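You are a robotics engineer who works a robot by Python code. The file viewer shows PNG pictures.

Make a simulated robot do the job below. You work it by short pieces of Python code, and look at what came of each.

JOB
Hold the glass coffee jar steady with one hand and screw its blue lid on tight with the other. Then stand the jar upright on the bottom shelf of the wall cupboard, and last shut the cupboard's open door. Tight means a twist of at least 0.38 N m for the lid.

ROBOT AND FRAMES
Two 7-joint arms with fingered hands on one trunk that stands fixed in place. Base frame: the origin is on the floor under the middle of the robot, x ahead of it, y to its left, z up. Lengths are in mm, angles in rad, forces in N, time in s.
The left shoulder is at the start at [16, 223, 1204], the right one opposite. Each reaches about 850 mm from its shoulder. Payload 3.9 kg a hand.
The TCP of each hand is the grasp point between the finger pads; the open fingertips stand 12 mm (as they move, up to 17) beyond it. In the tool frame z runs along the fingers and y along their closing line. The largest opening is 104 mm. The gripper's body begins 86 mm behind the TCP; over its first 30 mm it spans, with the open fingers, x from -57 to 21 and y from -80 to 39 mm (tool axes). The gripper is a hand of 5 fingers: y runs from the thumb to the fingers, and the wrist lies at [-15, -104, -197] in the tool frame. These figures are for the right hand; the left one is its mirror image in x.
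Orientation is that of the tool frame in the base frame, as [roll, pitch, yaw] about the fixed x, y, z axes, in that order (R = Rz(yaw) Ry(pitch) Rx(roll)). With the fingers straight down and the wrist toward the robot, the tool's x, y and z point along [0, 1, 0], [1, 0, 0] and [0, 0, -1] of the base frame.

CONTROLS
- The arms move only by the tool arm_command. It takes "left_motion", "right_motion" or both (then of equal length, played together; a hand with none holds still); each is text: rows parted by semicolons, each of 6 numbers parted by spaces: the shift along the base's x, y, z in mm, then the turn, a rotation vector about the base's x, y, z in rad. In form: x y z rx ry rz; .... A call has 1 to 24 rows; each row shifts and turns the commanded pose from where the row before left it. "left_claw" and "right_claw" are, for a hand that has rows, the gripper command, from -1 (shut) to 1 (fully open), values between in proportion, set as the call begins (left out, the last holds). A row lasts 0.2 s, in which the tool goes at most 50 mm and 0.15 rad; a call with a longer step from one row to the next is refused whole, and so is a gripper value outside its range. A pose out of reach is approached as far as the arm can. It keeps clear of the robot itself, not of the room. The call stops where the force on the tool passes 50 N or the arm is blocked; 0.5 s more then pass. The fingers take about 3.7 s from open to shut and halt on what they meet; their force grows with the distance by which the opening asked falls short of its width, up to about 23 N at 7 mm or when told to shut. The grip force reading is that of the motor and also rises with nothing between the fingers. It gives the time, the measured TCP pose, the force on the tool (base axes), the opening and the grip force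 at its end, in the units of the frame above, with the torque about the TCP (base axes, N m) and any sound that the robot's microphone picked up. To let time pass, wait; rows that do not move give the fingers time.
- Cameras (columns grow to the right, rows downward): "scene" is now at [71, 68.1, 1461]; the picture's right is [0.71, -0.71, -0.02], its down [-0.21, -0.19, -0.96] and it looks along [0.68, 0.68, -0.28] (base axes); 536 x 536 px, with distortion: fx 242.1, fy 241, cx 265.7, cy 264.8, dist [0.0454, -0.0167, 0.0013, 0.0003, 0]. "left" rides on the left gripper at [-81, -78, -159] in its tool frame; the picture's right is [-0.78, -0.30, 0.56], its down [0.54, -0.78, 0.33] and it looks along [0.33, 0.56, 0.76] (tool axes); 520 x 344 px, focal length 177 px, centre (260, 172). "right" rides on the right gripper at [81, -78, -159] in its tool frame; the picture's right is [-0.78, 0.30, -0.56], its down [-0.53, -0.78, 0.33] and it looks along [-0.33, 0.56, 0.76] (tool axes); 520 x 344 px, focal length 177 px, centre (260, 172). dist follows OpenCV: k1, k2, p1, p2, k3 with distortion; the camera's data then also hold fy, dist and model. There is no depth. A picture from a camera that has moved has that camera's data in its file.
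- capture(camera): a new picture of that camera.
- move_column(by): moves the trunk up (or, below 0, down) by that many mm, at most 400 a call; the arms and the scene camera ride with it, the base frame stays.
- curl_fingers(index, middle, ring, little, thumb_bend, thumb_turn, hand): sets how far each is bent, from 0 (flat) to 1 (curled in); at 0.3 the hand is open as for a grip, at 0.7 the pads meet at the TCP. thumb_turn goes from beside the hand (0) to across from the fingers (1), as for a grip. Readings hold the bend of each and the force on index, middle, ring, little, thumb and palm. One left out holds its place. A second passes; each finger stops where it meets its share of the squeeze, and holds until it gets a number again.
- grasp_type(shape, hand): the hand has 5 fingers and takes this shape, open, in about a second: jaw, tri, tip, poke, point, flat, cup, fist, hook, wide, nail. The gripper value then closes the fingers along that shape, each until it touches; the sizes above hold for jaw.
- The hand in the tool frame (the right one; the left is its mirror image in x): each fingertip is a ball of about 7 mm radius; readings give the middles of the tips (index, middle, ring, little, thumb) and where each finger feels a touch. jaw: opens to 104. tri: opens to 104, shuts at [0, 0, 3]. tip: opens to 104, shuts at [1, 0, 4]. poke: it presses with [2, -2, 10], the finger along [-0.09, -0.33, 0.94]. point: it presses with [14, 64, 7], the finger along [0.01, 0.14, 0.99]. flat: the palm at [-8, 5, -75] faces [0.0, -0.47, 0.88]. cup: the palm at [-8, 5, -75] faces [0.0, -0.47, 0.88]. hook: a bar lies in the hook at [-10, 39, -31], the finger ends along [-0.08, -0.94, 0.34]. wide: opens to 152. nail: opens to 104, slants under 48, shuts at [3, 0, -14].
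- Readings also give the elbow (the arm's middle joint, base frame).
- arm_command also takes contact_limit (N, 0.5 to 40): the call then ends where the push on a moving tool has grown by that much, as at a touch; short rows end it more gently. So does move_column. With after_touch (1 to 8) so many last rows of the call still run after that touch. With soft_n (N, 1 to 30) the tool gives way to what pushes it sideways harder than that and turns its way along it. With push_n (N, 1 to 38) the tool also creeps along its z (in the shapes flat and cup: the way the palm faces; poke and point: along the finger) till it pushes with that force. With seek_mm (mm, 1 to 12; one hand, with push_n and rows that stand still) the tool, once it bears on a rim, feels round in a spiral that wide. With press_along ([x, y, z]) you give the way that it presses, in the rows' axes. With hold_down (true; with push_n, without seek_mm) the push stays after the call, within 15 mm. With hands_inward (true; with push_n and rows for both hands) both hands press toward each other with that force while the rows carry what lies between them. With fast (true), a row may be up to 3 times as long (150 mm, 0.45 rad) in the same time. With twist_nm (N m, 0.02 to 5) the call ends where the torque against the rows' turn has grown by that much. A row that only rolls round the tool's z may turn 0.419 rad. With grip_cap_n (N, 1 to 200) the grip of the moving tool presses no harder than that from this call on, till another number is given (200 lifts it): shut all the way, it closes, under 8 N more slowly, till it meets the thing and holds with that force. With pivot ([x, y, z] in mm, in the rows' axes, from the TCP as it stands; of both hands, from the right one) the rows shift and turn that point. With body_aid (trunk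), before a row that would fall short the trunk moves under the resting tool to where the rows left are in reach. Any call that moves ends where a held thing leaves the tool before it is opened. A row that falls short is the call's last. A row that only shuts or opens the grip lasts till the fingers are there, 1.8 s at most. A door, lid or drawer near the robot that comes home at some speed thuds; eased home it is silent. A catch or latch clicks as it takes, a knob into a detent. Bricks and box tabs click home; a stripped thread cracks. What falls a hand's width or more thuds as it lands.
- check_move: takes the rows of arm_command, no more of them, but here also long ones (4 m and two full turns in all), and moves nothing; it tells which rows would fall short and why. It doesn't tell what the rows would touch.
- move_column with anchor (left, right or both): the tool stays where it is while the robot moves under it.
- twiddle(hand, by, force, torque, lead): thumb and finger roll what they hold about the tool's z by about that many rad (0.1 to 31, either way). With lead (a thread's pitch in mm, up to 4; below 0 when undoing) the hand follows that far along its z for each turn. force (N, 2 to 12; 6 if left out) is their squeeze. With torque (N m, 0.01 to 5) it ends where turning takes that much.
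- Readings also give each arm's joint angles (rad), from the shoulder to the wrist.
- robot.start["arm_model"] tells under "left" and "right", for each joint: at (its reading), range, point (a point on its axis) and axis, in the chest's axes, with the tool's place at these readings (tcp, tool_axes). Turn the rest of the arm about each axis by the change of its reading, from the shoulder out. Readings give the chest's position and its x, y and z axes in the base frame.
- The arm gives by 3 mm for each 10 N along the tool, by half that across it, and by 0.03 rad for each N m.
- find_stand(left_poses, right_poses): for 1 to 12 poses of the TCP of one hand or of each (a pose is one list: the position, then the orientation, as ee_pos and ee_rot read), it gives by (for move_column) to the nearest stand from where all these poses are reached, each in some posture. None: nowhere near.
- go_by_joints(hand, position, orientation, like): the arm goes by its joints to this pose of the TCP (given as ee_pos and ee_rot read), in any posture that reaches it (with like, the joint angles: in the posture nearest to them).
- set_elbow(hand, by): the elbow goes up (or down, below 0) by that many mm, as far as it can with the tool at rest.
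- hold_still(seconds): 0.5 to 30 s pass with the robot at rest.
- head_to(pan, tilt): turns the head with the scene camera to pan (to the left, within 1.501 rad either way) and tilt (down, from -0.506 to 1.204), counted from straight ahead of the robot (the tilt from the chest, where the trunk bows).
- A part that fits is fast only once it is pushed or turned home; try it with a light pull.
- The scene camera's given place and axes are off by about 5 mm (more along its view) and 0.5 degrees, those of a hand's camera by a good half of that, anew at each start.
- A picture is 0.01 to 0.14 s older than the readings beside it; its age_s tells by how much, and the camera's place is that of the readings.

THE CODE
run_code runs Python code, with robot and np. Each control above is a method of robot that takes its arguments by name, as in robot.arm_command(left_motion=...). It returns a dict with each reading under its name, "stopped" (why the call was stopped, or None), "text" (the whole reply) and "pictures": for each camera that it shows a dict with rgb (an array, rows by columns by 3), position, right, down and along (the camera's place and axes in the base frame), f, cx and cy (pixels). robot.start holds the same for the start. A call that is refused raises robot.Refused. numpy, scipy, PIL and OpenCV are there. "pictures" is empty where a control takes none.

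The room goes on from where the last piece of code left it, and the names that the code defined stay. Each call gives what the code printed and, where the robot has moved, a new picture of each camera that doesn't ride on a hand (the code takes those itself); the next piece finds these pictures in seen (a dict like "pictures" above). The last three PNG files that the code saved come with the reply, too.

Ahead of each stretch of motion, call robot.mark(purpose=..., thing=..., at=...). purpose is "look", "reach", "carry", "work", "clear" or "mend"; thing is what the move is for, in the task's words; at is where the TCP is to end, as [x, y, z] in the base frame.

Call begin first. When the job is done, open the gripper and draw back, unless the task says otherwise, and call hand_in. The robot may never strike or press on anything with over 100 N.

Request:
begin()

```text
The code runs in /workdir/runs/start0.
time: 0.0
left_ee_pos: [464.6, 109.9, 1386.1]
left_ee_rot: [-3.14, 0.002, 1.573]
left_contact_force: [-0.4, 0.6, 0.3]
left_moment: [-0.01, 0.02, -0.02]
left_width: 103.7
left_gripper_force: 0.1
left_shape: jaw
left_bend: [0.3, 0.3, 0.3, 0.3, 0.3, 0.97]
left_finger forces: [0.1, 0.0, 0.1, 0.1, 0.0, 0.1]
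left_fingertips: [[-5.6, 58.4, 3.0], [10.8, 59.0, 4.0], [28.2, 60.4, -0.9], [43.5, 57.8, -19.2], [-0.4, -59.7, 1.3]]
left_joint angles: [2.239, 0.414, -1.251, 1.321, 1.492, -1.881, 0.897]
left_elbow: [260.0, 336.5, 1394.8]
right_ee_pos: [359.1, -136.3, 1386.1]
right_ee_rot: [-3.141, -0.002, 1.571]
right_contact_force: [-0.2, -0.5, -0.4]
right_moment: [-0.03, 0.03, 0.02]
right_width: 103.8
right_gripper_force: 0.0
right_shape: jaw
right_bend: [0.3, 0.3, 0.3, 0.3, 0.3, 0.97]
right_finger forces: [0.1, 0.0, 0.0, 0.0, 0.0, 0.0]
right_fingertips: [[6.0, 57.4, 3.1], [-10.5, 59.1, 4.4], [-28.4, 59.4, 0.7], [-42.6, 56.2, -19.6], [0.1, -58.9, 2.3]]
right_joint angles: [2.534, 0.63, -1.475, 1.665, -1.3, 1.812, -2.061]
right_elbow: [177.6, -400.0, 1430.0]
trunk travel left (down, up): [-318.0, 73.0]
chest position: [-23.4, -1.4, 1204.4]
chest axes: [[0.9998, 0.0, -0.0216], [0.0, 1.0, 0.0002], [0.0216, -0.0002, 0.9998]]
head pan, tilt: [0.785, 0.272]
at 0 s; pictures: scene
```

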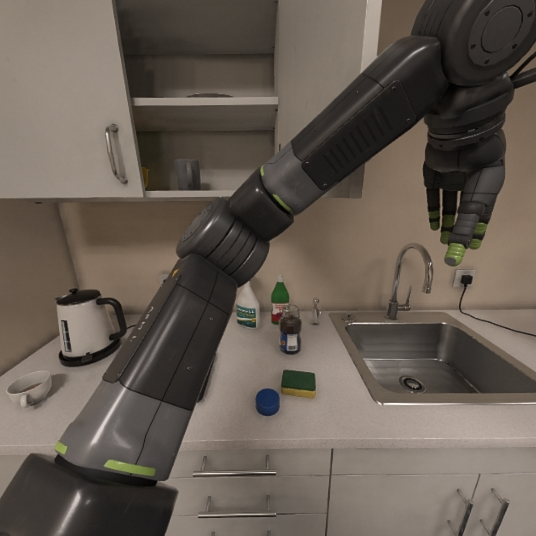

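```python
import numpy as np, cv2, json
from PIL import Image
s=robot.start
print(s.keys())
print(s['arm_model'])
for c,p in s['pictures'].items():
    print(c,{k:v for k,v in p.items() if k!='rgb'})
def save(p,name,scale=2,crop=None):
    im=p['rgb']
    if crop: im=im[crop[1]:crop[3],crop[0]:crop[2]]
    im=cv2.resize(np.ascontiguousarray(im),None,fx=scale,fy=scale,interpolation=cv2.INTER_CUBIC)
    Image.fromarray(im).save(name)
P={}
for c in ['scene','left','right']:
    r=robot.capture(camera=c)
    p=r['pictures'][c]; P[c+'0']=p
    print(c,{k:v for k,v in p.items() if k!='rgb'})
    save(p,c+'0.png',2)
print(r.keys())
```

```text
dict_keys(['stopped', 'text', 'time', 'left_ee_pos', 'left_ee_rot', 'left_contact_force', 'left_moment', 'left_width', 'left_gripper_force', 'left_shape', 'left_bend', 'left_finger forces', 'left_fingertips', 'left_joint angles', 'left_elbow', 'right_ee_pos', 'right_ee_rot', 'right_contact_force', 'right_moment', 'right_width', 'right_gripper_force', 'right_shape', 'right_bend', 'right_finger forces', 'right_fingertips', 'right_joint angles', 'right_elbow', 'trunk travel left (down, up)', 'chest position', 'chest axes', 'head pan, tilt', 'pictures', 'arm_model'])
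{'left': {'at': [2.23891, 0.41347, -1.25192, 1.32174, 1.49226, -1.88094, 0.89797], 'range': [[-1.15192, 2.96706], [-0.40143, 2.56563], [-2.56563, 2.56563], [0.03491, 2.51327], [-2.86234, 2.86234], [-2.00713, 2.00713], [-3.00197, 3.00197]], 'point': [[39.0, 153.8, 0.6], [39.0, 223.3, 0.6], [109.6, 262.8, 56.4], [276.5, 337.6, 196.2], [316.9, 277.7, 263.6], [374.2, 124.8, 388.6], [408.1, 124.8, 345.4]], 'axis': [[0.0, -1.0, 0.0002], [-0.6201, 0.0002, 0.7845], [-0.7184, -0.4019, -0.5678], [0.6877, -0.2872, -0.6668], [-0.2787, 0.7436, -0.6077], [-0.6144, -0.6244, -0.4823], [-0.6178, 0.0006, 0.7863]], 'slides': [False, False, False, False, False, False, False], 'tcp': [482.6, 109.6, 193.5], 'tool_axes': [[-0.0009, 1.0, -0.0014], [0.9998, 0.0009, 0.0202], [0.0202, -0.0014, -0.9998]]}, 'right': {'at': [2.53439, 0.63041, -1.47463, 1.66522, -1.29975, 1.812, -2.06054], 'range': [[-1.15192, 2.96706], [-0.40143, 2.56563], [-2.56563, 2.56563], [0.03491, 2.51327], [-2.86234, 2.86234], [-2.00713, 2.00713], [-3.00197, 3.00197]], 'point': [[39.0, -153.3, 0.6], [39.0, -222.8, 0.7], [84.3, -280.7, 65.9], [195.0, -399.7, 228.9], [225.0, -327.1, 288.8], [268.4, -151.0, 385.7], [302.5, -151.0, 342.6]], 'axis': [[0.0, -1.0, 0.0002], [0.8217, -0.0001, -0.5699], [0.4604, -0.5893, 0.664], [-0.8502, -0.0774, 0.5208], [0.2109, 0.8562, 0.4716], [-0.6924, 0.4714, -0.5462], [0.6196, 0.0007, -0.7849]], 'slides': [False, False, False, False, False, False, False], 'tcp': [377.2, -135.8, 190.9], 'tool_axes': [[0.0004, 1.0, 0.0012], [0.9997, -0.0005, 0.0225], [0.0225, 0.0012, -0.9997]]}}
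scene {'position': array([  71. ,   68.1, 1461. ]), 'right': array([ 0.7065, -0.7076, -0.0154]), 'down': array([-0.2106, -0.1894, -0.959 ]), 'along': array([ 0.6757,  0.6808, -0.2828]), 'f': 242.1, 'cx': 265.7, 'cy': 264.8, 'fy': 241.0, 'dist': array([ 0.0454, -0.0167,  0.0013,  0.0003,  0.    ]), 'model': 'radial', 'age_s': 0.116}
right {'position': array([ 280.5,  -54.7, 1545.6]), 'right': array([ 0.2961, -0.7782,  0.5538]), 'down': array([-0.7772, -0.5333, -0.3338]), 'along': array([ 0.5551, -0.3316, -0.7628]), 'f': 177.3, 'cx': 260.0, 'cy': 172.0, 'age_s': 0.118}
left {'position': array([ 386.6,   27.3, 1546.8]), 'right': array([-0.2958, -0.7776, -0.5548]), 'down': array([-0.7784,  0.5329, -0.3318]), 'along': array([ 0.5537,  0.3337, -0.763 ]), 'f': 177.3, 'cx': 260.0, 'cy': 172.0, 'age_s': 0.106}
scene {'position': array([  71. ,   68.1, 1461. ]), 'right': array([ 0.7065, -0.7076, -0.0154]), 'down': array([-0.2106, -0.1894, -0.959 ]), 'along': array([ 0.6757,  0.6808, -0.2828]), 'f': 242.1, 'cx': 265.7, 'cy': 264.8, 'fy': 241.0, 'dist': array([ 0.0454, -0.0167,  0.0013,  0.0003,  0.    ]), 'model': 'radial', 'age_s': 0.116}
left {'position': array([ 386.6,   27.3, 1546.8]), 'right': array([-0.2958, -0.7776, -0.5548]), 'down': array([-0.7784,  0.5329, -0.3318]), 'along': array([ 0.5537,  0.3337, -0.763 ]), 'f': 177.3, 'cx': 260.0, 'cy': 172.0, 'age_s': 0.106}
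right {'position': array([ 280.5,  -54.7, 1545.6]), 'right': array([ 0.2961, -0.7782,  0.5538]), 'down': array([-0.7772, -0.5333, -0.3338]), 'along': array([ 0.5551, -0.3316, -0.7628]), 'f': 177.3, 'cx': 260.0, 'cy': 172.0, 'age_s': 0.118}
dict_keys(['stopped', 'text', 'taken', 'pictures'])
at 0 s; pictures: scene0.png, left0.png, right0.png
```

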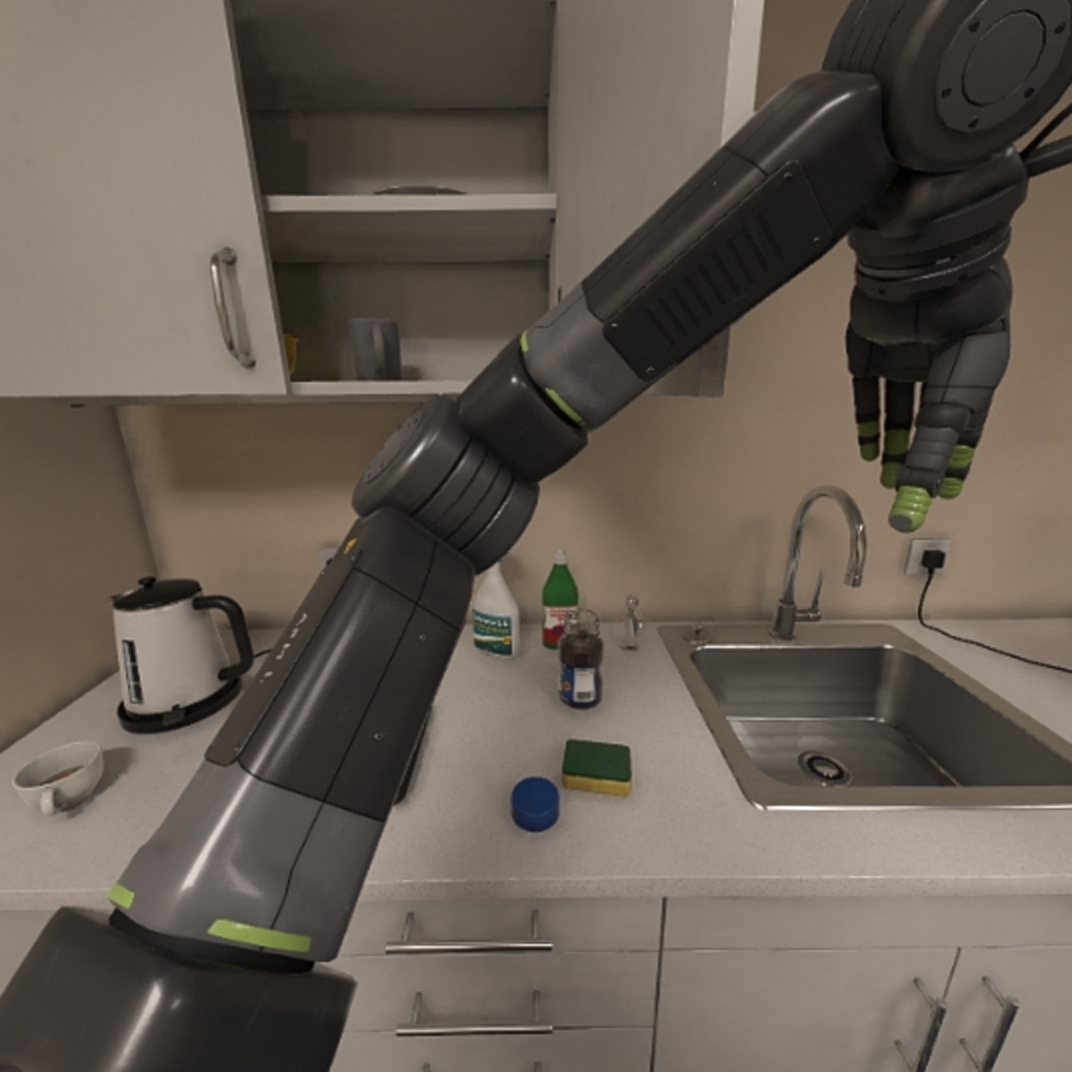

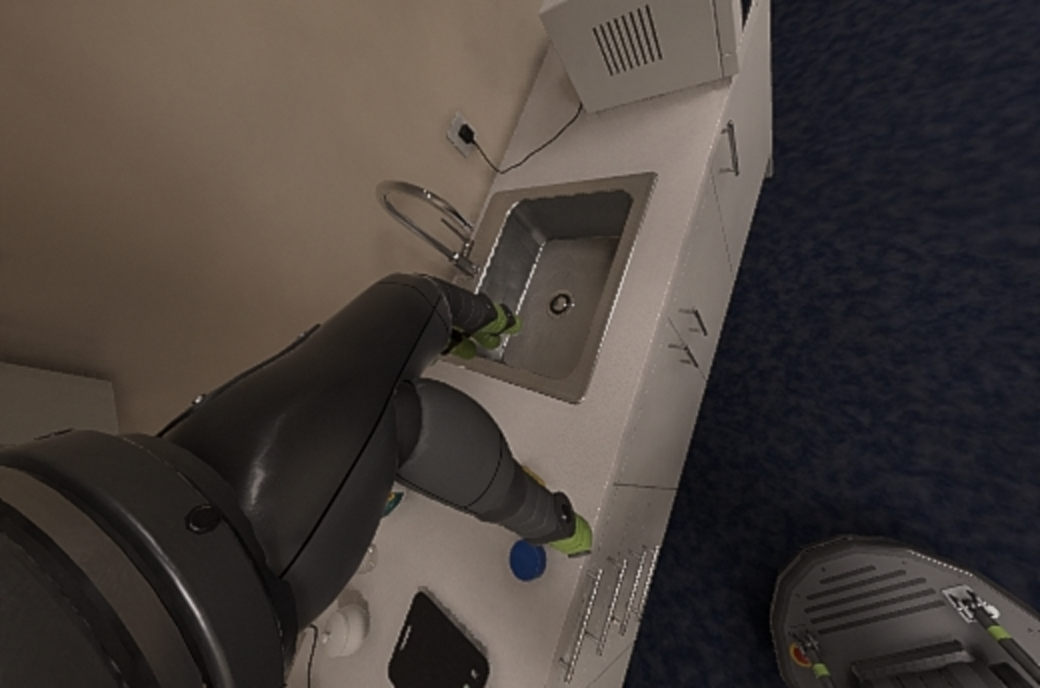

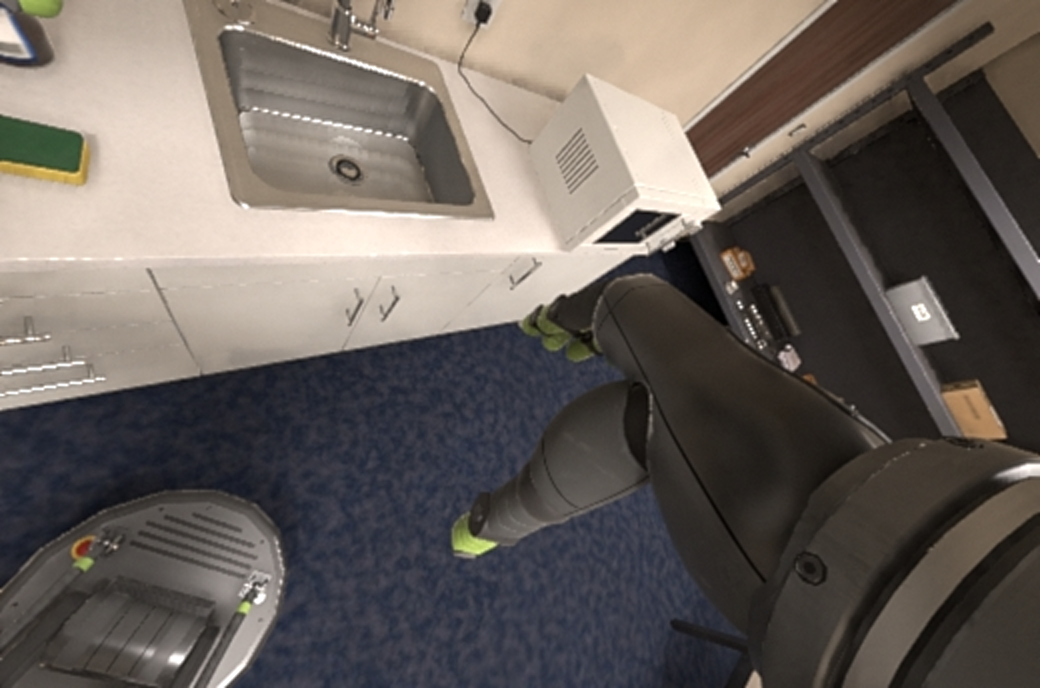

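```python
def ray(p,u,v):
    if 'dist' in p and p.get('dist') is not None:
        K=np.array([[p['f'],0,p['cx']],[0,p.get('fy',p['f']),p['cy']],[0,0,1]])
        xy=cv2.undistortPointsIter(np.array([[[u,v]]],float),K,np.array(p['dist']),None,None,(3,100,1e-9))[0,0]
    else:
        xy=np.array([(u-p['cx'])/p['f'],(v-p['cy'])/p['f']])
    d=xy[0]*np.array(p['right'])+xy[1]*np.array(p['down'])+np.array(p['along'])
    return np.array(p['position'],float),d/np.linalg.norm(d)
def proj(p,X):
    X=np.atleast_2d(np.array(X,float))-np.array(p['position'])
    x=X@np.array(p['right']);y=X@np.array(p['down']);z=X@np.array(p['along'])
    x=x/z;y=y/z
    if 'dist' in p and p.get('dist') is not None:
        k1,k2,p1,p2,k3=p['dist'];r2=x*x+y*y
        k=1+k1*r2+k2*r2*r2+k3*r2**3
        x,y=x*k+2*p1*x*y+p2*(r2+2*x*x), y*k+p1*(r2+2*y*y)+2*p2*x*y
    return np.c_[p['cx']+p['f']*x,p['cy']+p.get('fy',p['f'])*y]
def onz(p,u,v,z):
    o,d=ray(p,u,v);return o+d*(z-o[2])/d[2]
def tri(*obs):
    A=np.zeros((3,3));b=np.zeros(3);rs=[ray(*o) for o in obs]
    for o,d in rs:
        M=np.eye(3)-np.outer(d,d);A+=M;b+=M@o
    X=np.linalg.solve(A,b)
    return X.round(1),[round(float(np.linalg.norm(np.cross(X-o,d))),1) for o,d in rs]
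def zoom(p,name,crop,scale=6,step=10,pts=None,gain=1.0):
    x0,y0,x1,y1=crop
    im=p['rgb'][y0:y1,x0:x1]
    im=np.clip(im.astype(float)*gain,0,255).astype(np.uint8)
    im=cv2.resize(np.ascontiguousarray(im),None,fx=scale,fy=scale,interpolation=cv2.INTER_CUBIC)
    for x in range((x0//step+1)*step,x1,step):
        X=int((x-x0+0.5)*scale);cv2.line(im,(X,0),(X,8),(255,255,0),1);cv2.putText(im,str(x),(X-12,20),0,0.38,(255,255,0),1)
        for y in range((y0//step+1)*step,y1,step):
            cv2.circle(im,(X,int((y-y0+0.5)*scale)),1,(255,255,0),-1)
    for y in range((y0//step+1)*step,y1,step):
        Y=int((y-y0+0.5)*scale);cv2.line(im,(0,Y),(8,Y),(255,255,0),1);cv2.putText(im,str(y),(10,Y+4),0,0.38,(255,255,0),1)
    if pts is not None:
        for q in proj(p,pts):
            if np.all(np.abs(q)<5000): cv2.circle(im,(int((q[0]-x0+0.5)*scale),int((q[1]-y0+0.5)*scale)),1,(255,0,0),-1)
    Image.fromarray(im).save(name)
def avg(c,n=6):
    ps=[robot.capture(camera=c)['pictures'][c] for i in range(n)]
    p=dict(ps[-1]);p['rgb']=np.mean([q['rgb'].astype(float) for q in ps],0).round().astype(np.uint8);return p
for c in ['scene','left','right']: P[c+'0']=avg(c)
zoom(P['scene0'],'a.png',(225,265,395,435),6)
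zoom(P['left0'],'b.png',(180,70,380,344),4)
zoom(P['right0'],'c.png',(0,0,260,200),4)
```

```text
at 0 s; pictures: a.png, b.png, c.png
```

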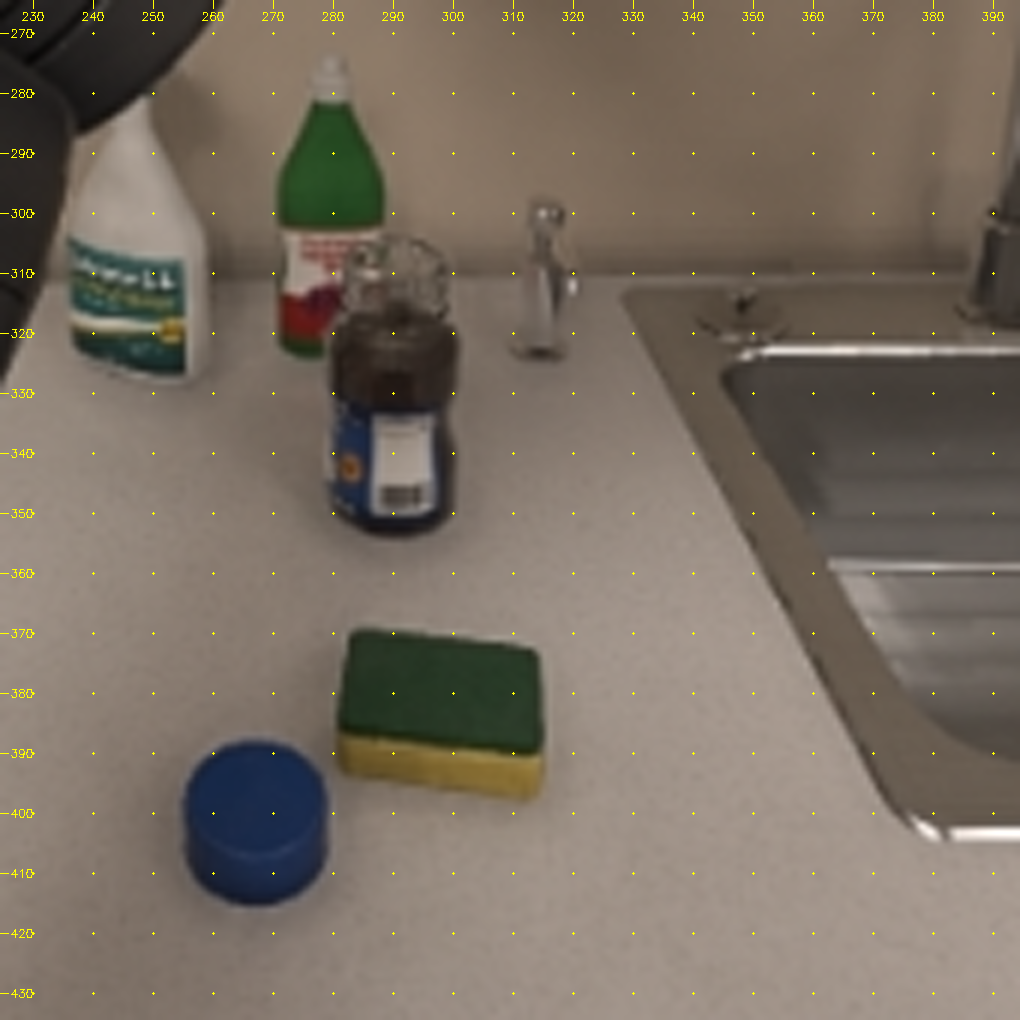

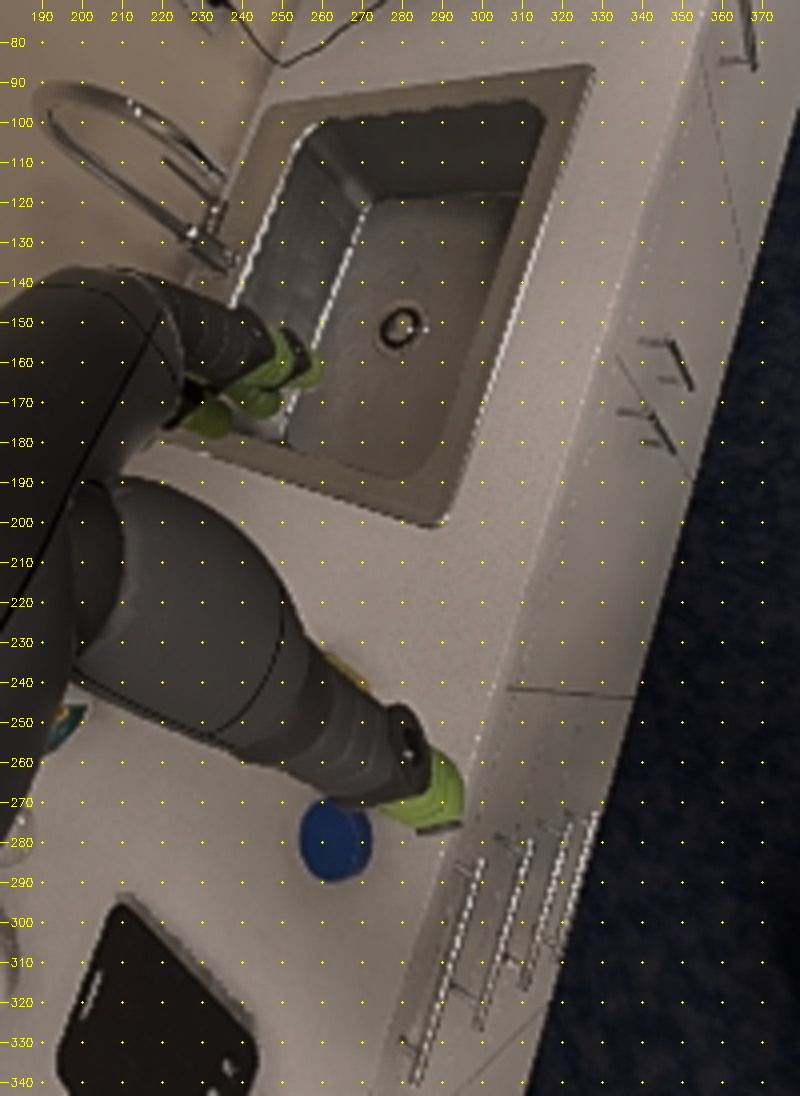

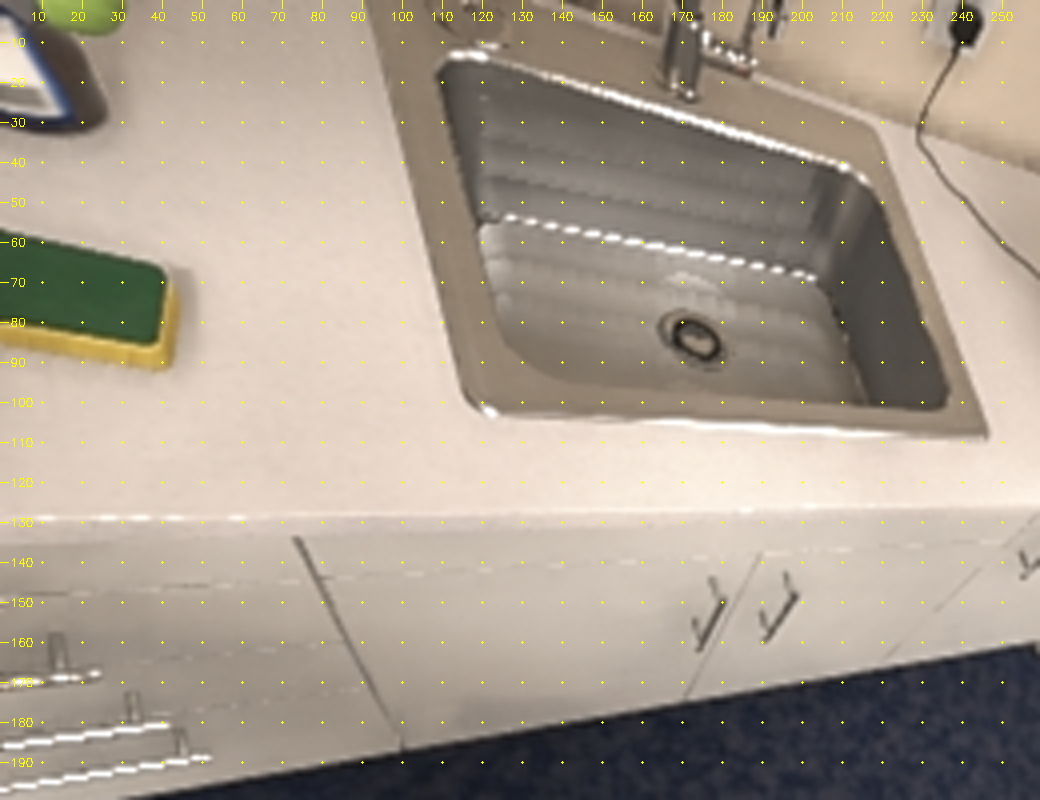

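```python
S,L,R_=P['scene0'],P['left0'],P['right0']
print('lid',tri((S,267.2,401.5),(L,263.3,279.3)))
print('sink corner',tri((S,378,403.5),(L,289.5,200.5),(R_,119,103)))
print('drain',tri((S,412,383.5),(L,279.5,151.5),(R_,173.5,84.5)))
print('sponge fr top',tri((S,314,389.5),(R_,38.5,85)))
print('sponge br top',tri((S,314,373.5),(R_,40.3,66.5)))
print('plug',tri((S,466.3,279.5),(L,232.8,66.5),(R_,241,6.5)))
print('sink fr',tri((L,328.5,85.7),(R_,246.8,108.8)))
zoom(S,'a.png',(90,0,400,230),3,20,gain=1.5)
zoom(S,'b.png',(100,110,300,220),5,10,gain=1.7)
zoom(L,'c.png',(0,150,120,260),6,10,gain=2)
```

```text
lid (array([435.5, 436.4, 929.2]), [1.9, 1.9])
sink corner (array([648.1, 233. , 915.3]), [1.3, 4.7, 3.7])
drain (array([1004.3,  224.8,  752.9]), [4.6, 8.8, 4.4])
sponge fr top (array([545.3, 366.8, 941.6]), [0.5, 0.5])
sponge br top (array([591.1, 398.3, 947.5]), [1.2, 1.2])
plug (array([1426.5,  169.7, 1076.2]), [4.8, 9.3, 4.7])
sink fr (array([ 940.8, -124.5,  990.6]), [3.2, 3.2])
at 0 s; pictures: a.png, b.png, c.png
```

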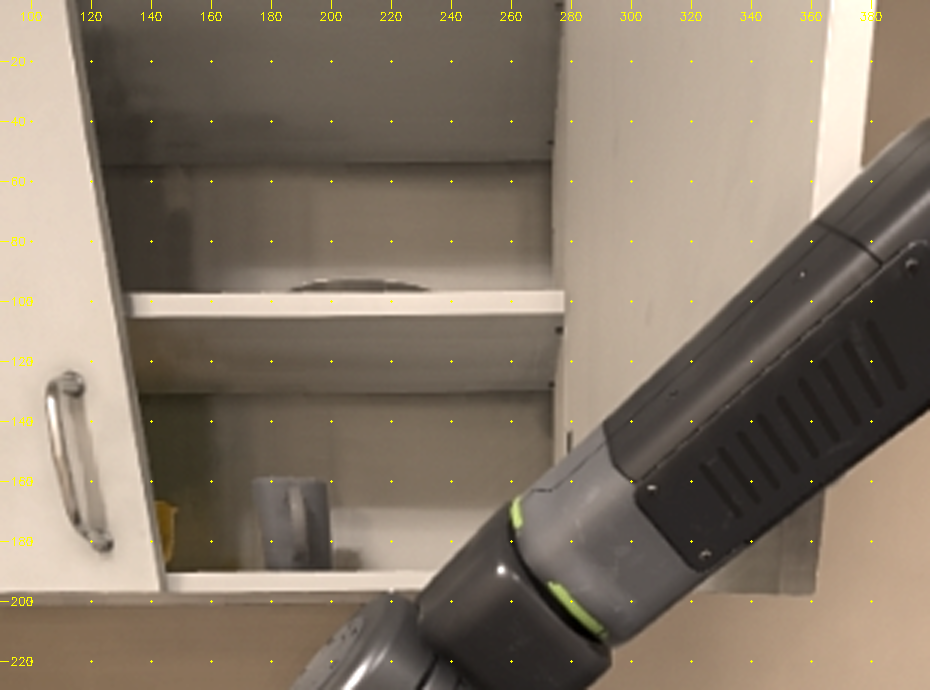

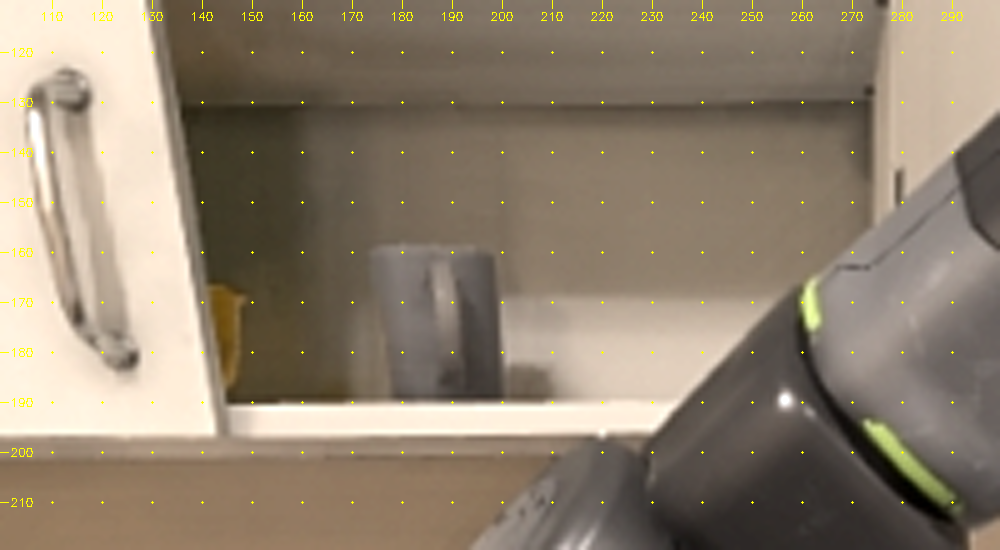

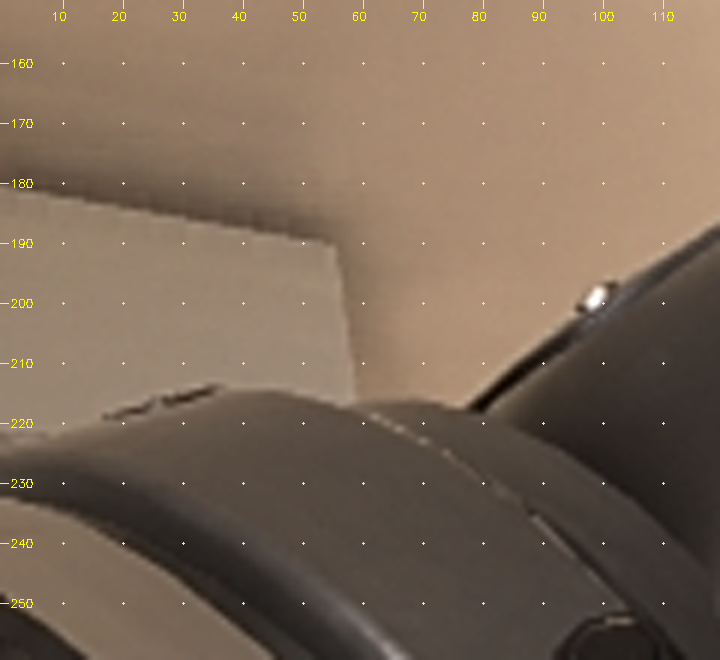

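```python
zoom(S,'a.png',(0,380,536,480),2,20)
zc=912
for nm,p,pts in [('S edge',S,[(5,445),(190,441),(400,439),(530,438)]),('R edge',R_,[(10,129),(60,129),(185,127),(250,126)]),('L edge',L,[(290,283),(300,251),(333,153),(355,75)]),('wall',S,[(230,311),(265,311),(330,310),(380,310),(500,310)])]:
    X=np.array([onz(p,*q,zc) for q in pts]);print(nm,X.round(0).tolist());
    d=X[-1]-X[0];print(np.degrees(np.arctan2(d[1],d[0])), (X[:,0]+X[:,1])/2**.5)
```

```text
S edge [[-52.0, 802.0, 912.0], [247.0, 503.0, 912.0], [588.0, 162.0, 912.0], [797.0, -45.0, 912.0]]
-44.91789147094847 [530.27453411 530.31693679 530.86652148 531.99292048]
R edge [[422.0, 333.0, 912.0], [479.0, 273.0, 912.0], [716.0, 38.0, 912.0], [943.0, -188.0, 912.0]]
-44.99415445448978 [533.68308836 531.77063378 532.90034867 533.75833346]
L edge [[396.0, 347.0, 912.0], [472.0, 270.0, 912.0], [729.0, -2.0, 912.0], [980.0, -243.0, 912.0]]
-45.322020302638975 [525.44633061 524.83780463 514.20505809 520.78303475]
wall [[700.0, 954.0, 912.0], [817.0, 830.0, 912.0], [1041.0, 609.0, 912.0], [1206.0, 438.0, 912.0], [1589.0, 46.0, 912.0]]
-45.643630106463085 [1170.02239154 1164.30182643 1166.78082353 1162.70843686 1155.7493703 ]
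at 0 s; pictures: a.png
```

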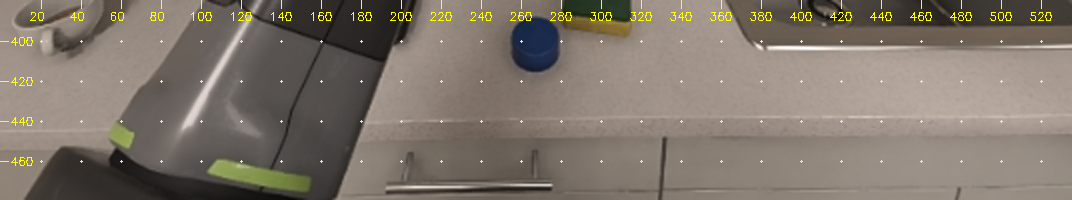

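```python
from scipy.spatial.transform import Rotation as Rot
U=np.array([1,-1,0])/2**.5;V=np.array([1,1,0])/2**.5;Z=np.array([0,0,1.])
def uv(X): X=np.array(X,float);return np.array([X@U,X@V,X@Z]).T.round(1)
def xy(u,v,z): return u*U+v*V+z*Z
def onv(p,a,b,v):
    o,d=ray(p,a,b);return o+d*(v-o@V)/(d@V)
print('jar front bottom',uv(onz(S,290,353.5,zc)))
print('back shelf underside',uv(onv(S,200,130.3,1150)),uv(onv(S,273,130,1150)),uv(onv(S,200,53.5,1150)))
for v in (820,840,860,880):
    print(v,'front underside',uv(onv(S,200,104.8,v)),'top',uv(onv(S,200,97,v)),'bottom shelf top',uv(onv(S,200,190,v)),uv(onv(S,200,196.5,v)),'right',uv(onv(S,277.5,100,v)),'left door',uv(onv(S,143,196.5,v-18)),uv(onv(S,145.5,196.5,v)))
print('bottom back',uv(onv(S,150,201,1163)))
for v in (440,470,500,530,560):
    print(v,'door edge',uv(onv(S,362.5,60,v)),uv(onv(S,377,50,v)),uv(onv(S,366.5,5,v)),uv(onv(S,381,5,v)),uv(onv(S,361.5,197.5,v)))
print('L corner',[uv(onv(L,55.5,190,v)) for v in (500,840,1163)])
print(uv(s['left_ee_pos']),uv(s['left_elbow']),uv(s['right_ee_pos']))
print('sponge',[uv(onz(S,*q,943)) for q in [(283,369.5),(314,373),(314.5,390),(281,386.5)]])
print('scale',[uv(onz(L,*q,930)) for q in [(210,294),(243,330),(194,335)]])
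print('bottles',[uv(onz(S,*q,zc)) for q in [(248,327.5),(278,324.5),(314,324.5)]])
print('sink',[uv(onz(S,*q,zc)) for q in [(328,313),(375,403)]])
```

```text
jar front bottom [ 80.4 838.7 912. ]
back shelf underside [-246.2 1150.  1696.8] [  34.5 1150.  1694.5] [-222.  1150.  1936.9]
820 front underside [-162.5  820.  1680.6] top [-160.7  820.  1697.6] bottom shelf top [-183.2  820.  1473. ] [-184.9  820.  1455.3] right [  36.2  820.  1688.7] left door [-336.7  802.  1456.8] [-338.4  820.  1456.7]
840 front underside [-167.   840.  1686.7] top [-165.3  840.  1704.2] bottom shelf top [-188.3  840.  1473.3] [-190.1  840.  1455.2] right [  37.1  840.  1695. ] left door [-346.4  822.  1456.7] [-347.9  840.  1456.6]
860 front underside [-171.6  860.  1692.8] top [-169.8  860.  1710.7] bottom shelf top [-193.5  860.  1473.6] [-195.3  860.  1455. ] right [  38.1  860.  1701.3] left door [-356.   842.  1456.6] [-357.3  860.  1456.4]
880 front underside [-176.1  880.  1698.8] top [-174.3  880.  1717.3] bottom shelf top [-198.6  880.  1474. ] [-200.5  880.  1454.8] right [  39.   880.  1707.6] left door [-365.6  862.  1456.5] [-366.7  880.  1456.3]
bottom back [-484.6 1163.  1436.3]
440 door edge [ 116.2  440.  1606.3] [ 131.7  440.  1615.4] [ 115.4  440.  1656.3] [ 131.2  440.  1656. ] [ 131.4  440.  1453.4]
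470 door edge [ 126.2  470.  1619.1] [ 143.1  470.  1628.9] [ 125.4  470.  1673.5] [ 142.6  470.  1673.2] [ 142.7  470.  1452.7]
500 door edge [ 136.2  500.  1631.8] [ 154.4  500.  1642.5] [ 135.3  500.  1690.6] [ 153.9  500.  1690.3] [ 154.1  500.  1452. ]
530 door edge [ 146.3  530.  1644.6] [ 165.8  530.  1656. ] [ 145.3  530.  1707.8] [ 165.3  530.  1707.4] [ 165.4  530.  1451.4]
560 door edge [ 156.3  560.  1657.3] [ 177.2  560.  1669.6] [ 155.2  560.  1724.9] [ 176.6  560.  1724.6] [ 176.8  560.  1450.7]
L corner [array([ 207.8,  500. , 1524.9]), array([ 131.9,  840. , 1489. ]), array([  59.8, 1163. , 1454.9])]
[ 250.8  406.2 1386.1] [ -54.1  421.8 1394.8] [ 350.3  157.5 1386.1]
sponge [array([ 47.2, 721.2, 943. ]), array([138.2, 705.3, 943. ]), array([127. , 641.2, 943. ]), array([ 36.9, 654.4, 943. ])]
scale [array([-173.4,  826.2,  930. ]), array([-177.4,  627.3,  930. ]), array([-335.7,  829.9,  930. ])]
bottles [array([ -81.1, 1015.9,  912. ]), array([  47.7, 1036.9,  912. ]), array([ 203. , 1033.6,  912. ])]
sink [array([ 288.8, 1136.5,  912. ]), array([287.3, 629. , 912. ])]
at 0 s; pictures: none, as the robot has not moved
```

```python
def rpy(Rm): return Rot.from_matrix(Rm).as_euler('xyz')
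def mat(e): return Rot.from_euler('xyz',e).as_matrix()
def Rz(a): return Rot.from_rotvec([0,0,a]).as_matrix()
D0=np.array([[0,1,0],[1,0,0],[0,0,-1.]]).T
def down(yawdeg,tilt=0):
    # tool y heading = yaw ; tilt about tool x (fingers lean forward)
    return Rz(np.radians(yawdeg))@Rot.from_rotvec([0,-np.radians(tilt),0]).as_matrix()@D0
def pose(p,Rm): return [float(x) for x in list(p)+list(rpy(Rm))]
lid=np.array([435.5,436.4,932])
for yaw in (0,30,45,60,75,90):
  for t in (0,15,30):
    r=robot.find_stand(right_poses=[pose(lid,down(yaw,t))]);print(yaw,t,r['text'])
print(r)
```

```text
0 0 by: None
0 15 by: None
0 30 by: None
30 0 by: None
30 15 by: None
30 30 by: None
45 0 by: None
45 15 by: None
45 30 by: None
60 0 by: None
60 15 by: None
60 30 by: None
75 0 by: None
75 15 by: None
75 30 by: None
90 0 by: None
90 15 by: None
90 30 by: None
{'stopped': None, 'text': 'by: None', 'by': None, 'pictures': {}}
at 0 s; pictures: scene
```

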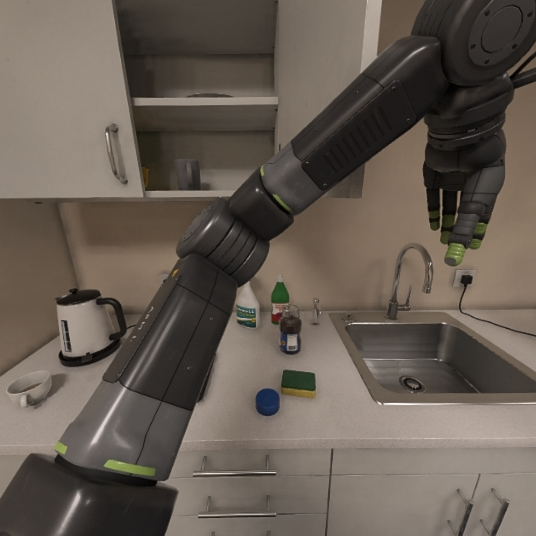

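```python
from scipy.optimize import least_squares
AM=s['arm_model']
def rod(a,t):
    K=np.array([[0,-a[2],a[1]],[a[2],0,-a[0]],[-a[1],a[0],0]]);return np.eye(3)+np.sin(t)*K+(1-np.cos(t))*K@K
MM={h:dict(at=np.array(m['at']),rng=np.array(m['range']),pt=np.array(m['point']),ax=np.array([np.array(a)/np.linalg.norm(a) for a in m['axis']]),tcp=np.array(m['tcp']),R=np.array(m['tool_axes']).T) for h,m in AM.items()}
def chest(r): return np.array(r['chest position'],float),np.array(r['chest axes']).T
def fk(h,q,ch):
    m=MM[h];Rm=ch[1].copy();t=ch[0].copy();pts=[]
    for i in range(7):
        pts.append(Rm@m['pt'][i]+t)
        A=rod(m['ax'][i],q[i]-m['at'][i]);t=t+Rm@(m['pt'][i]-A@m['pt'][i]);Rm=Rm@A
    return Rm@m['tcp']+t,Rm@m['R'],np.array(pts)
ch0=chest(s)
for h in ('left','right'):
    p,Rm,pts=fk(h,s[h+'_joint angles'],ch0);print(p,s[h+'_ee_pos'],rpy(Rm));print(pts.round(0))
    print('wrist tool',(Rm.T@(pts[5]-p)).round(0),(Rm.T@(pts[6]-p)).round(0))
    print('zero',fk(h,np.zeros(7),(np.zeros(3),np.eye(3))))
import time
t=time.time()
for z in (932,1000,1100):
  for d in (500,550,600,650,700,750):
    p=np.array([16,-223,z])+d*np.array([np.cos(np.radians(57)),np.sin(np.radians(57)),0])
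    print(z,d,[robot.find_stand(right_poses=[pose(p,down(57,t))])['by'] for t in (0,30,50)])
print(time.time()-t)
```

```text
[ 463.32430672  108.48124386 1387.85296471] [464.6, 109.9, 1386.1] [-3.14059555e+00  1.98346103e-03  1.57153767e+00]
[[  16.  152. 1204.]
 [  16.  222. 1204.]
 [  87.  261. 1258.]
 [ 257.  336. 1395.]
 [ 299.  277. 1461.]
 [ 359.  124. 1585.]
 [ 392.  124. 1541.]]
wrist tool [  15. -104. -197.] [  15.  -71. -153.]
zero (array([   4.38832604,  207.96163988, -849.85840305]), array([[-7.28771963e-05,  7.99151265e-01, -6.01138726e-01],
       [ 1.00000136e+00, -9.41456186e-05, -2.27494116e-04],
       [-2.06750831e-04, -6.01137369e-01, -7.99150937e-01]]), array([[ 3.90000000e+01,  1.53800000e+02,  6.00000000e-01],
       [ 3.90109114e+01,  2.23299995e+02,  5.77488863e-01],
       [ 3.90905831e+01,  2.23282996e+02, -9.76988733e+01],
       [ 5.92301327e+01,  2.23161434e+02, -3.27021951e+02],
       [ 3.93247953e+01,  2.23098337e+02, -4.23803682e+02],
       [ 3.95376125e+01,  2.23072681e+02, -6.29440872e+02],
       [ 3.95372073e+01,  2.23052789e+02, -6.84353982e+02]]))
[ 358.0283059  -137.19889245 1386.89782344] [359.1, -136.3, 1386.1] [ 3.14110144e+00 -7.40291582e-04  1.57046223e+00]
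[[  16. -155. 1204.]
 [  16. -224. 1204.]
 [  62. -282. 1268.]
 [ 177. -401. 1429.]
 [ 208. -328. 1488.]
 [ 254. -152. 1584.]
 [ 287. -152. 1540.]]
wrist tool [ -15. -104. -197.] [ -15.  -71. -153.]
zero (array([   4.46029542, -207.88550125, -849.75734447]), array([[-1.45081135e-04,  7.99162476e-01, -6.01038207e-01],
       [ 1.00000077e+00, -6.35715874e-05, -2.19306096e-04],
       [-1.77019003e-04, -6.01037372e-01, -7.99162565e-01]]), array([[ 3.90000000e+01, -1.53300000e+02,  6.00000000e-01],
       [ 3.90491263e+01, -2.22800031e+02,  5.43190612e-01],
       [ 3.90574458e+01, -2.22806817e+02, -9.77194161e+01],
       [ 5.92991718e+01, -2.22813806e+02, -3.27011288e+02],
       [ 3.93702082e+01, -2.22895585e+02, -4.23766648e+02],
       [ 3.96349201e+01, -2.22960888e+02, -6.29398128e+02],
       [ 3.96902359e+01, -2.22898939e+02, -6.84356413e+02]]))
932 500 [0.0, 0.0, 0.0]
932 550 [0.0, 0.0, 0.0]
932 600 [0.0, 0.0, 0.0]
932 650 [-100.0, 0.0, 0.0]
932 700 [None, -100.0, -100.0]
932 750 [None, None, -200.0]
1000 500 [0.0, 0.0, 0.0]
1000 550 [0.0, 0.0, 0.0]
1000 600 [0.0, 0.0, 0.0]
1000 650 [0.0, 0.0, 0.0]
1000 700 [None, -100.0, 0.0]
1000 750 [None, None, -100.0]
1100 500 [0.0, 0.0, 0.0]
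1100 550 [0.0, 0.0, 0.0]
1100 600 [0.0, 0.0, 0.0]
1100 650 [0.0, 0.0, 0.0]
1100 700 [None, 0.0, 0.0]
1100 750 [None, None, -100.0]
7.5288591384887695
at 0 s; pictures: scene
```

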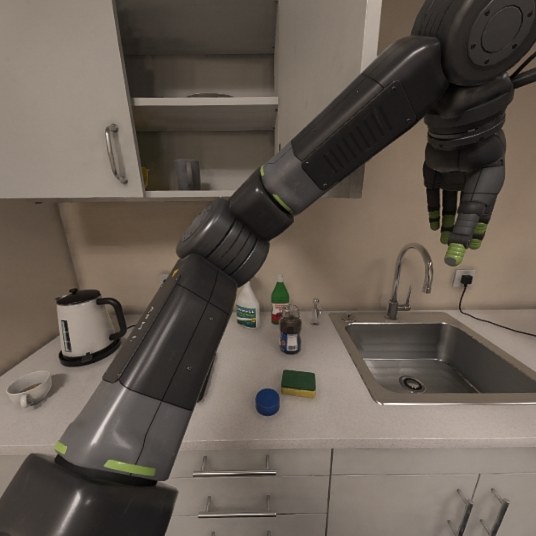

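```python
def circ(c,r,z,n=48):
    a=np.linspace(0,2*np.pi,n,endpoint=False);return np.c_[c[0]+r*np.cos(a),c[1]+r*np.sin(a),np.full(n,z)]
S=avg('scene',12);P['scene0']=S
J=xy(83,872,0)
zoom(S,'a.png',(262,295,318,360),15,5,gain=1.6)
zoom(S,'b.png',(262,295,318,360),15,5,gain=1.6,pts=np.vstack([circ(J,36,914),circ(J,38,1020),circ(J,30,1068)]))
zoom(S,'c.png',(245,380,290,422),20,5,gain=1.6,pts=np.vstack([circ(lid,31.5,912),circ(lid,31.5,944)]))
```

```text
at 0 s; pictures: a.png, b.png, c.png
```

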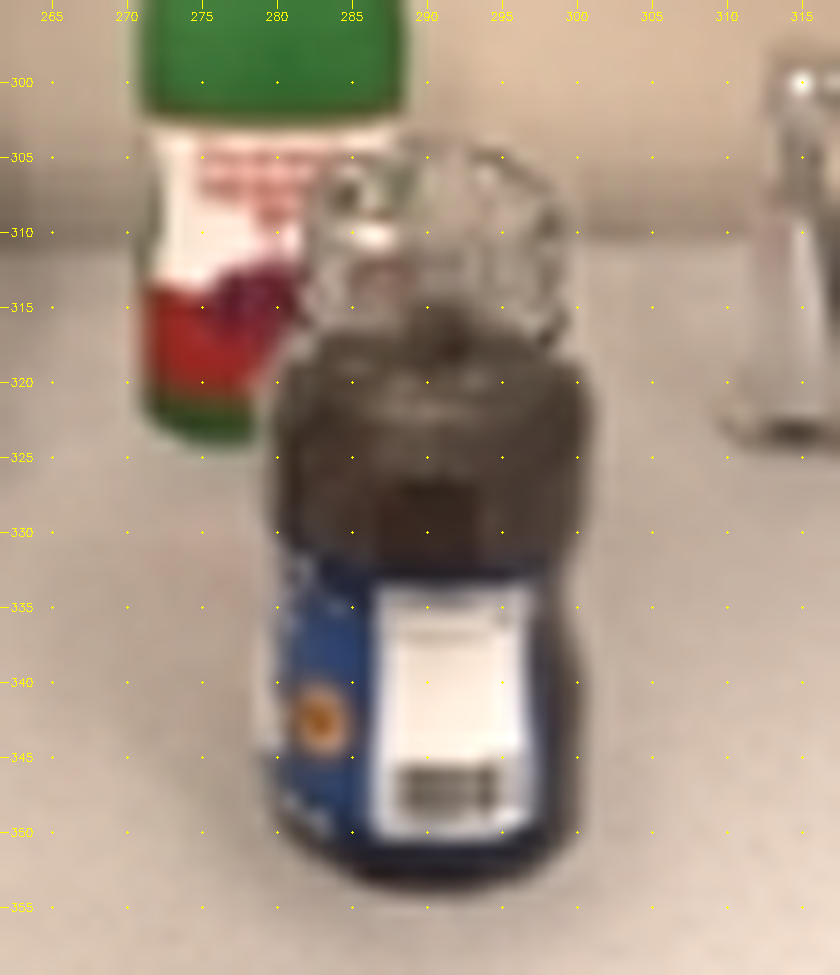

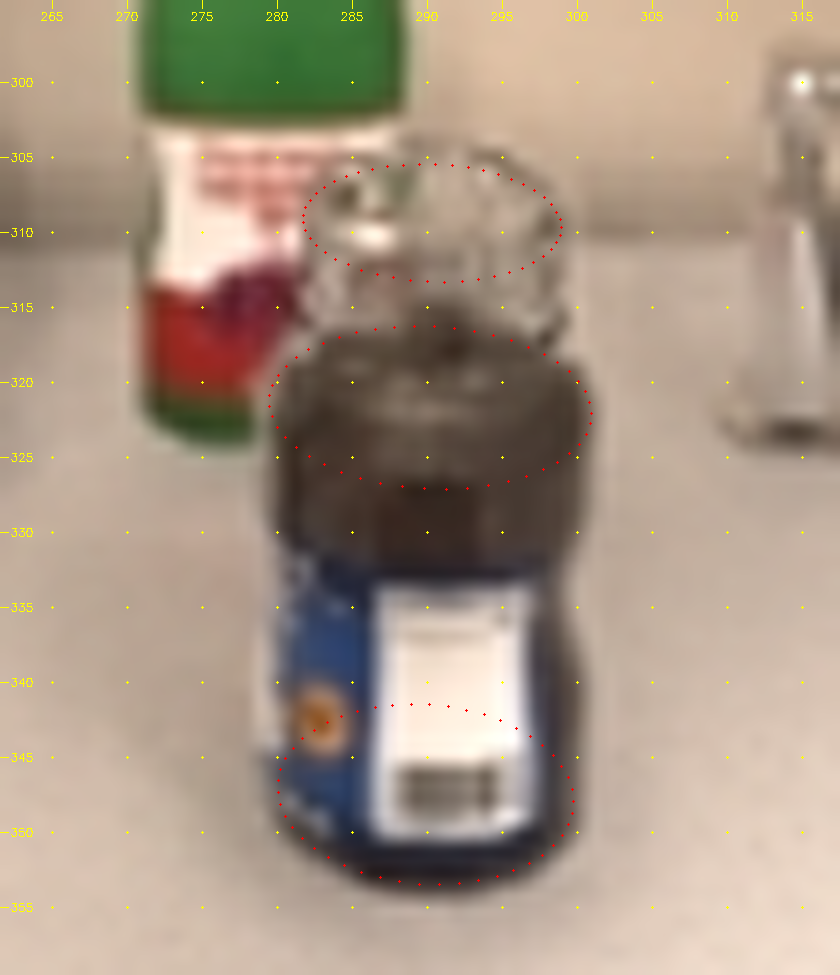

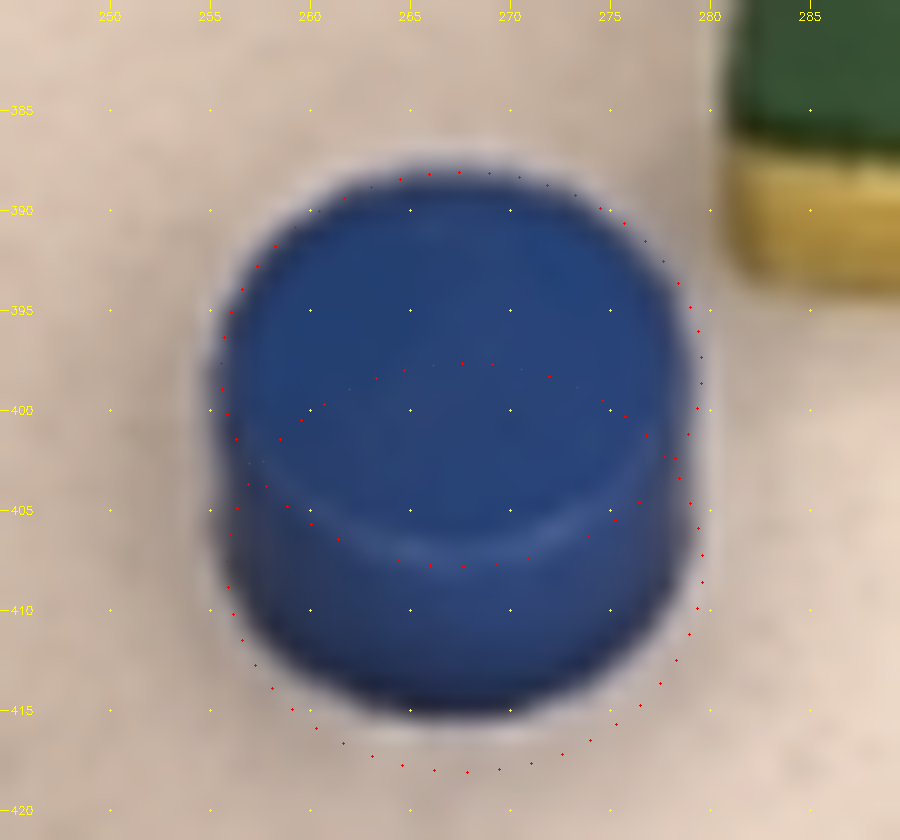

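```python
def side(h,psi,pitch=0):
    B=np.array([[0,0,-1],[0,1,0],[1,0,0.]]).T if h=='left' else np.array([[0,0,1],[0,-1,0],[1,0,0.]]).T
    return Rz(np.radians(psi))@Rot.from_rotvec([0,np.radians(pitch),0]).as_matrix()@B
def ik(h,p,Rm,q0,ch,w=0.02):
    m=MM[h];lo=m['rng'][:,0]+0.02;hi=m['rng'][:,1]-0.02
    q0=np.clip(q0,lo+1e-4,hi-1e-4)
    def f(q):
        a,B,_=fk(h,q,ch);return np.r_[(a-p)/100,2*Rot.from_matrix(B@Rm.T).as_rotvec(),w*(q-q0)]
    r=least_squares(f,q0,bounds=(lo,hi),max_nfev=60)
    return r.x,np.linalg.norm(r.fun[:3])*100,np.linalg.norm(r.fun[3:6])/2
W=xy(195,588,0);print(W)
for psi in (50,60,70,80,90,100):
    print('right hold',psi,[robot.find_stand(right_poses=[pose(W+[0,0,985]+20*side('right',psi)[:,2],side('right',psi,pt))])['by'] for pt in (0,10,20)])
print('left screw',[(y,robot.find_stand(left_poses=[pose(W+[0,0,1065],down(y))])['by']) for y in range(-180,181,20)])
print('left lid',[(y,robot.find_stand(left_poses=[pose(lid,down(y))])['by']) for y in range(-180,181,20)])
for psi in (-20,-10,0,10,20,30):
    print('left jar',psi,[robot.find_stand(left_poses=[pose(J+[0,0,995]+15*side('left',psi)[:,2],side('left',psi,pt))])['by'] for pt in (0,10,20)])
for v in (920,940,960,980):
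    print('shelf',v,[[robot.find_stand(left_poses=[pose(xy(-110,v,1550),side('left',psi,pt))])['by'] for pt in (-10,0,10)] for psi in (5,15,25)])
```

```text
[553.66460967 277.89296501   0.        ]
code9:14: UserWarning: Gimbal lock detected. Setting third angle to zero since it is not possible to uniquely determine all angles.
  print('right hold',psi,[robot.find_stand(right_poses=[pose(W+[0,0,985]+20*side('right',psi)[:,2],side('right',psi,pt))])['by'] for pt in (0,10,20)])
right hold 50 [-200.0, -200.0, -200.0]
right hold 60 [-200.0, -200.0, -200.0]
right hold 70 [-200.0, -200.0, -200.0]
right hold 80 [-100.0, -200.0, -200.0]
right hold 90 [-200.0, -200.0, -200.0]
right hold 100 [-200.0, -200.0, -100.0]
left screw [(-180, None), (-160, None), (-140, None), (-120, None), (-100, 0.0), (-80, 0.0), (-60, 0.0), (-40, 0.0), (-20, 0.0), (0, 0.0), (20, 0.0), (40, 0.0), (60, 0.0), (80, 0.0), (100, 0.0), (120, 0.0), (140, None), (160, None), (180, None)]
left lid [(-180, -200.0), (-160, -200.0), (-140, -200.0), (-120, -200.0), (-100, -200.0), (-80, -100.0), (-60, 0.0), (-40, 0.0), (-20, 0.0), (0, 0.0), (20, 0.0), (40, 0.0), (60, 0.0), (80, 0.0), (100, 0.0), (120, 0.0), (140, -100.0), (160, -200.0), (180, -200.0)]
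code9:18: UserWarning: Gimbal lock detected. Setting third angle to zero since it is not possible to uniquely determine all angles.
  print('left jar',psi,[robot.find_stand(left_poses=[pose(J+[0,0,995]+15*side('left',psi)[:,2],side('left',psi,pt))])['by'] for pt in (0,10,20)])
left jar -20 [-200.0, -200.0, -200.0]
left jar -10 [-200.0, -200.0, -200.0]
left jar 0 [-200.0, -200.0, -200.0]
left jar 10 [-200.0, -200.0, -200.0]
left jar 20 [-200.0, -200.0, -200.0]
left jar 30 [-200.0, -300.0, -300.0]
code9:20: UserWarning: Gimbal lock detected. Setting third angle to zero since it is not possible to uniquely determine all angles.
  print('shelf',v,[[robot.find_stand(left_poses=[pose(xy(-110,v,1550),side('left',psi,pt))])['by'] for pt in (-10,0,10)] for psi in (5,15,25)])
shelf 920 [[None, None, None], [None, None, None], [None, None, None]]
shelf 940 [[None, None, None], [None, None, None], [None, None, None]]
shelf 960 [[None, None, None], [None, None, None], [None, None, None]]
shelf 980 [[None, None, None], [None, None, None], [None, None, None]]
at 0 s; pictures: scene
```

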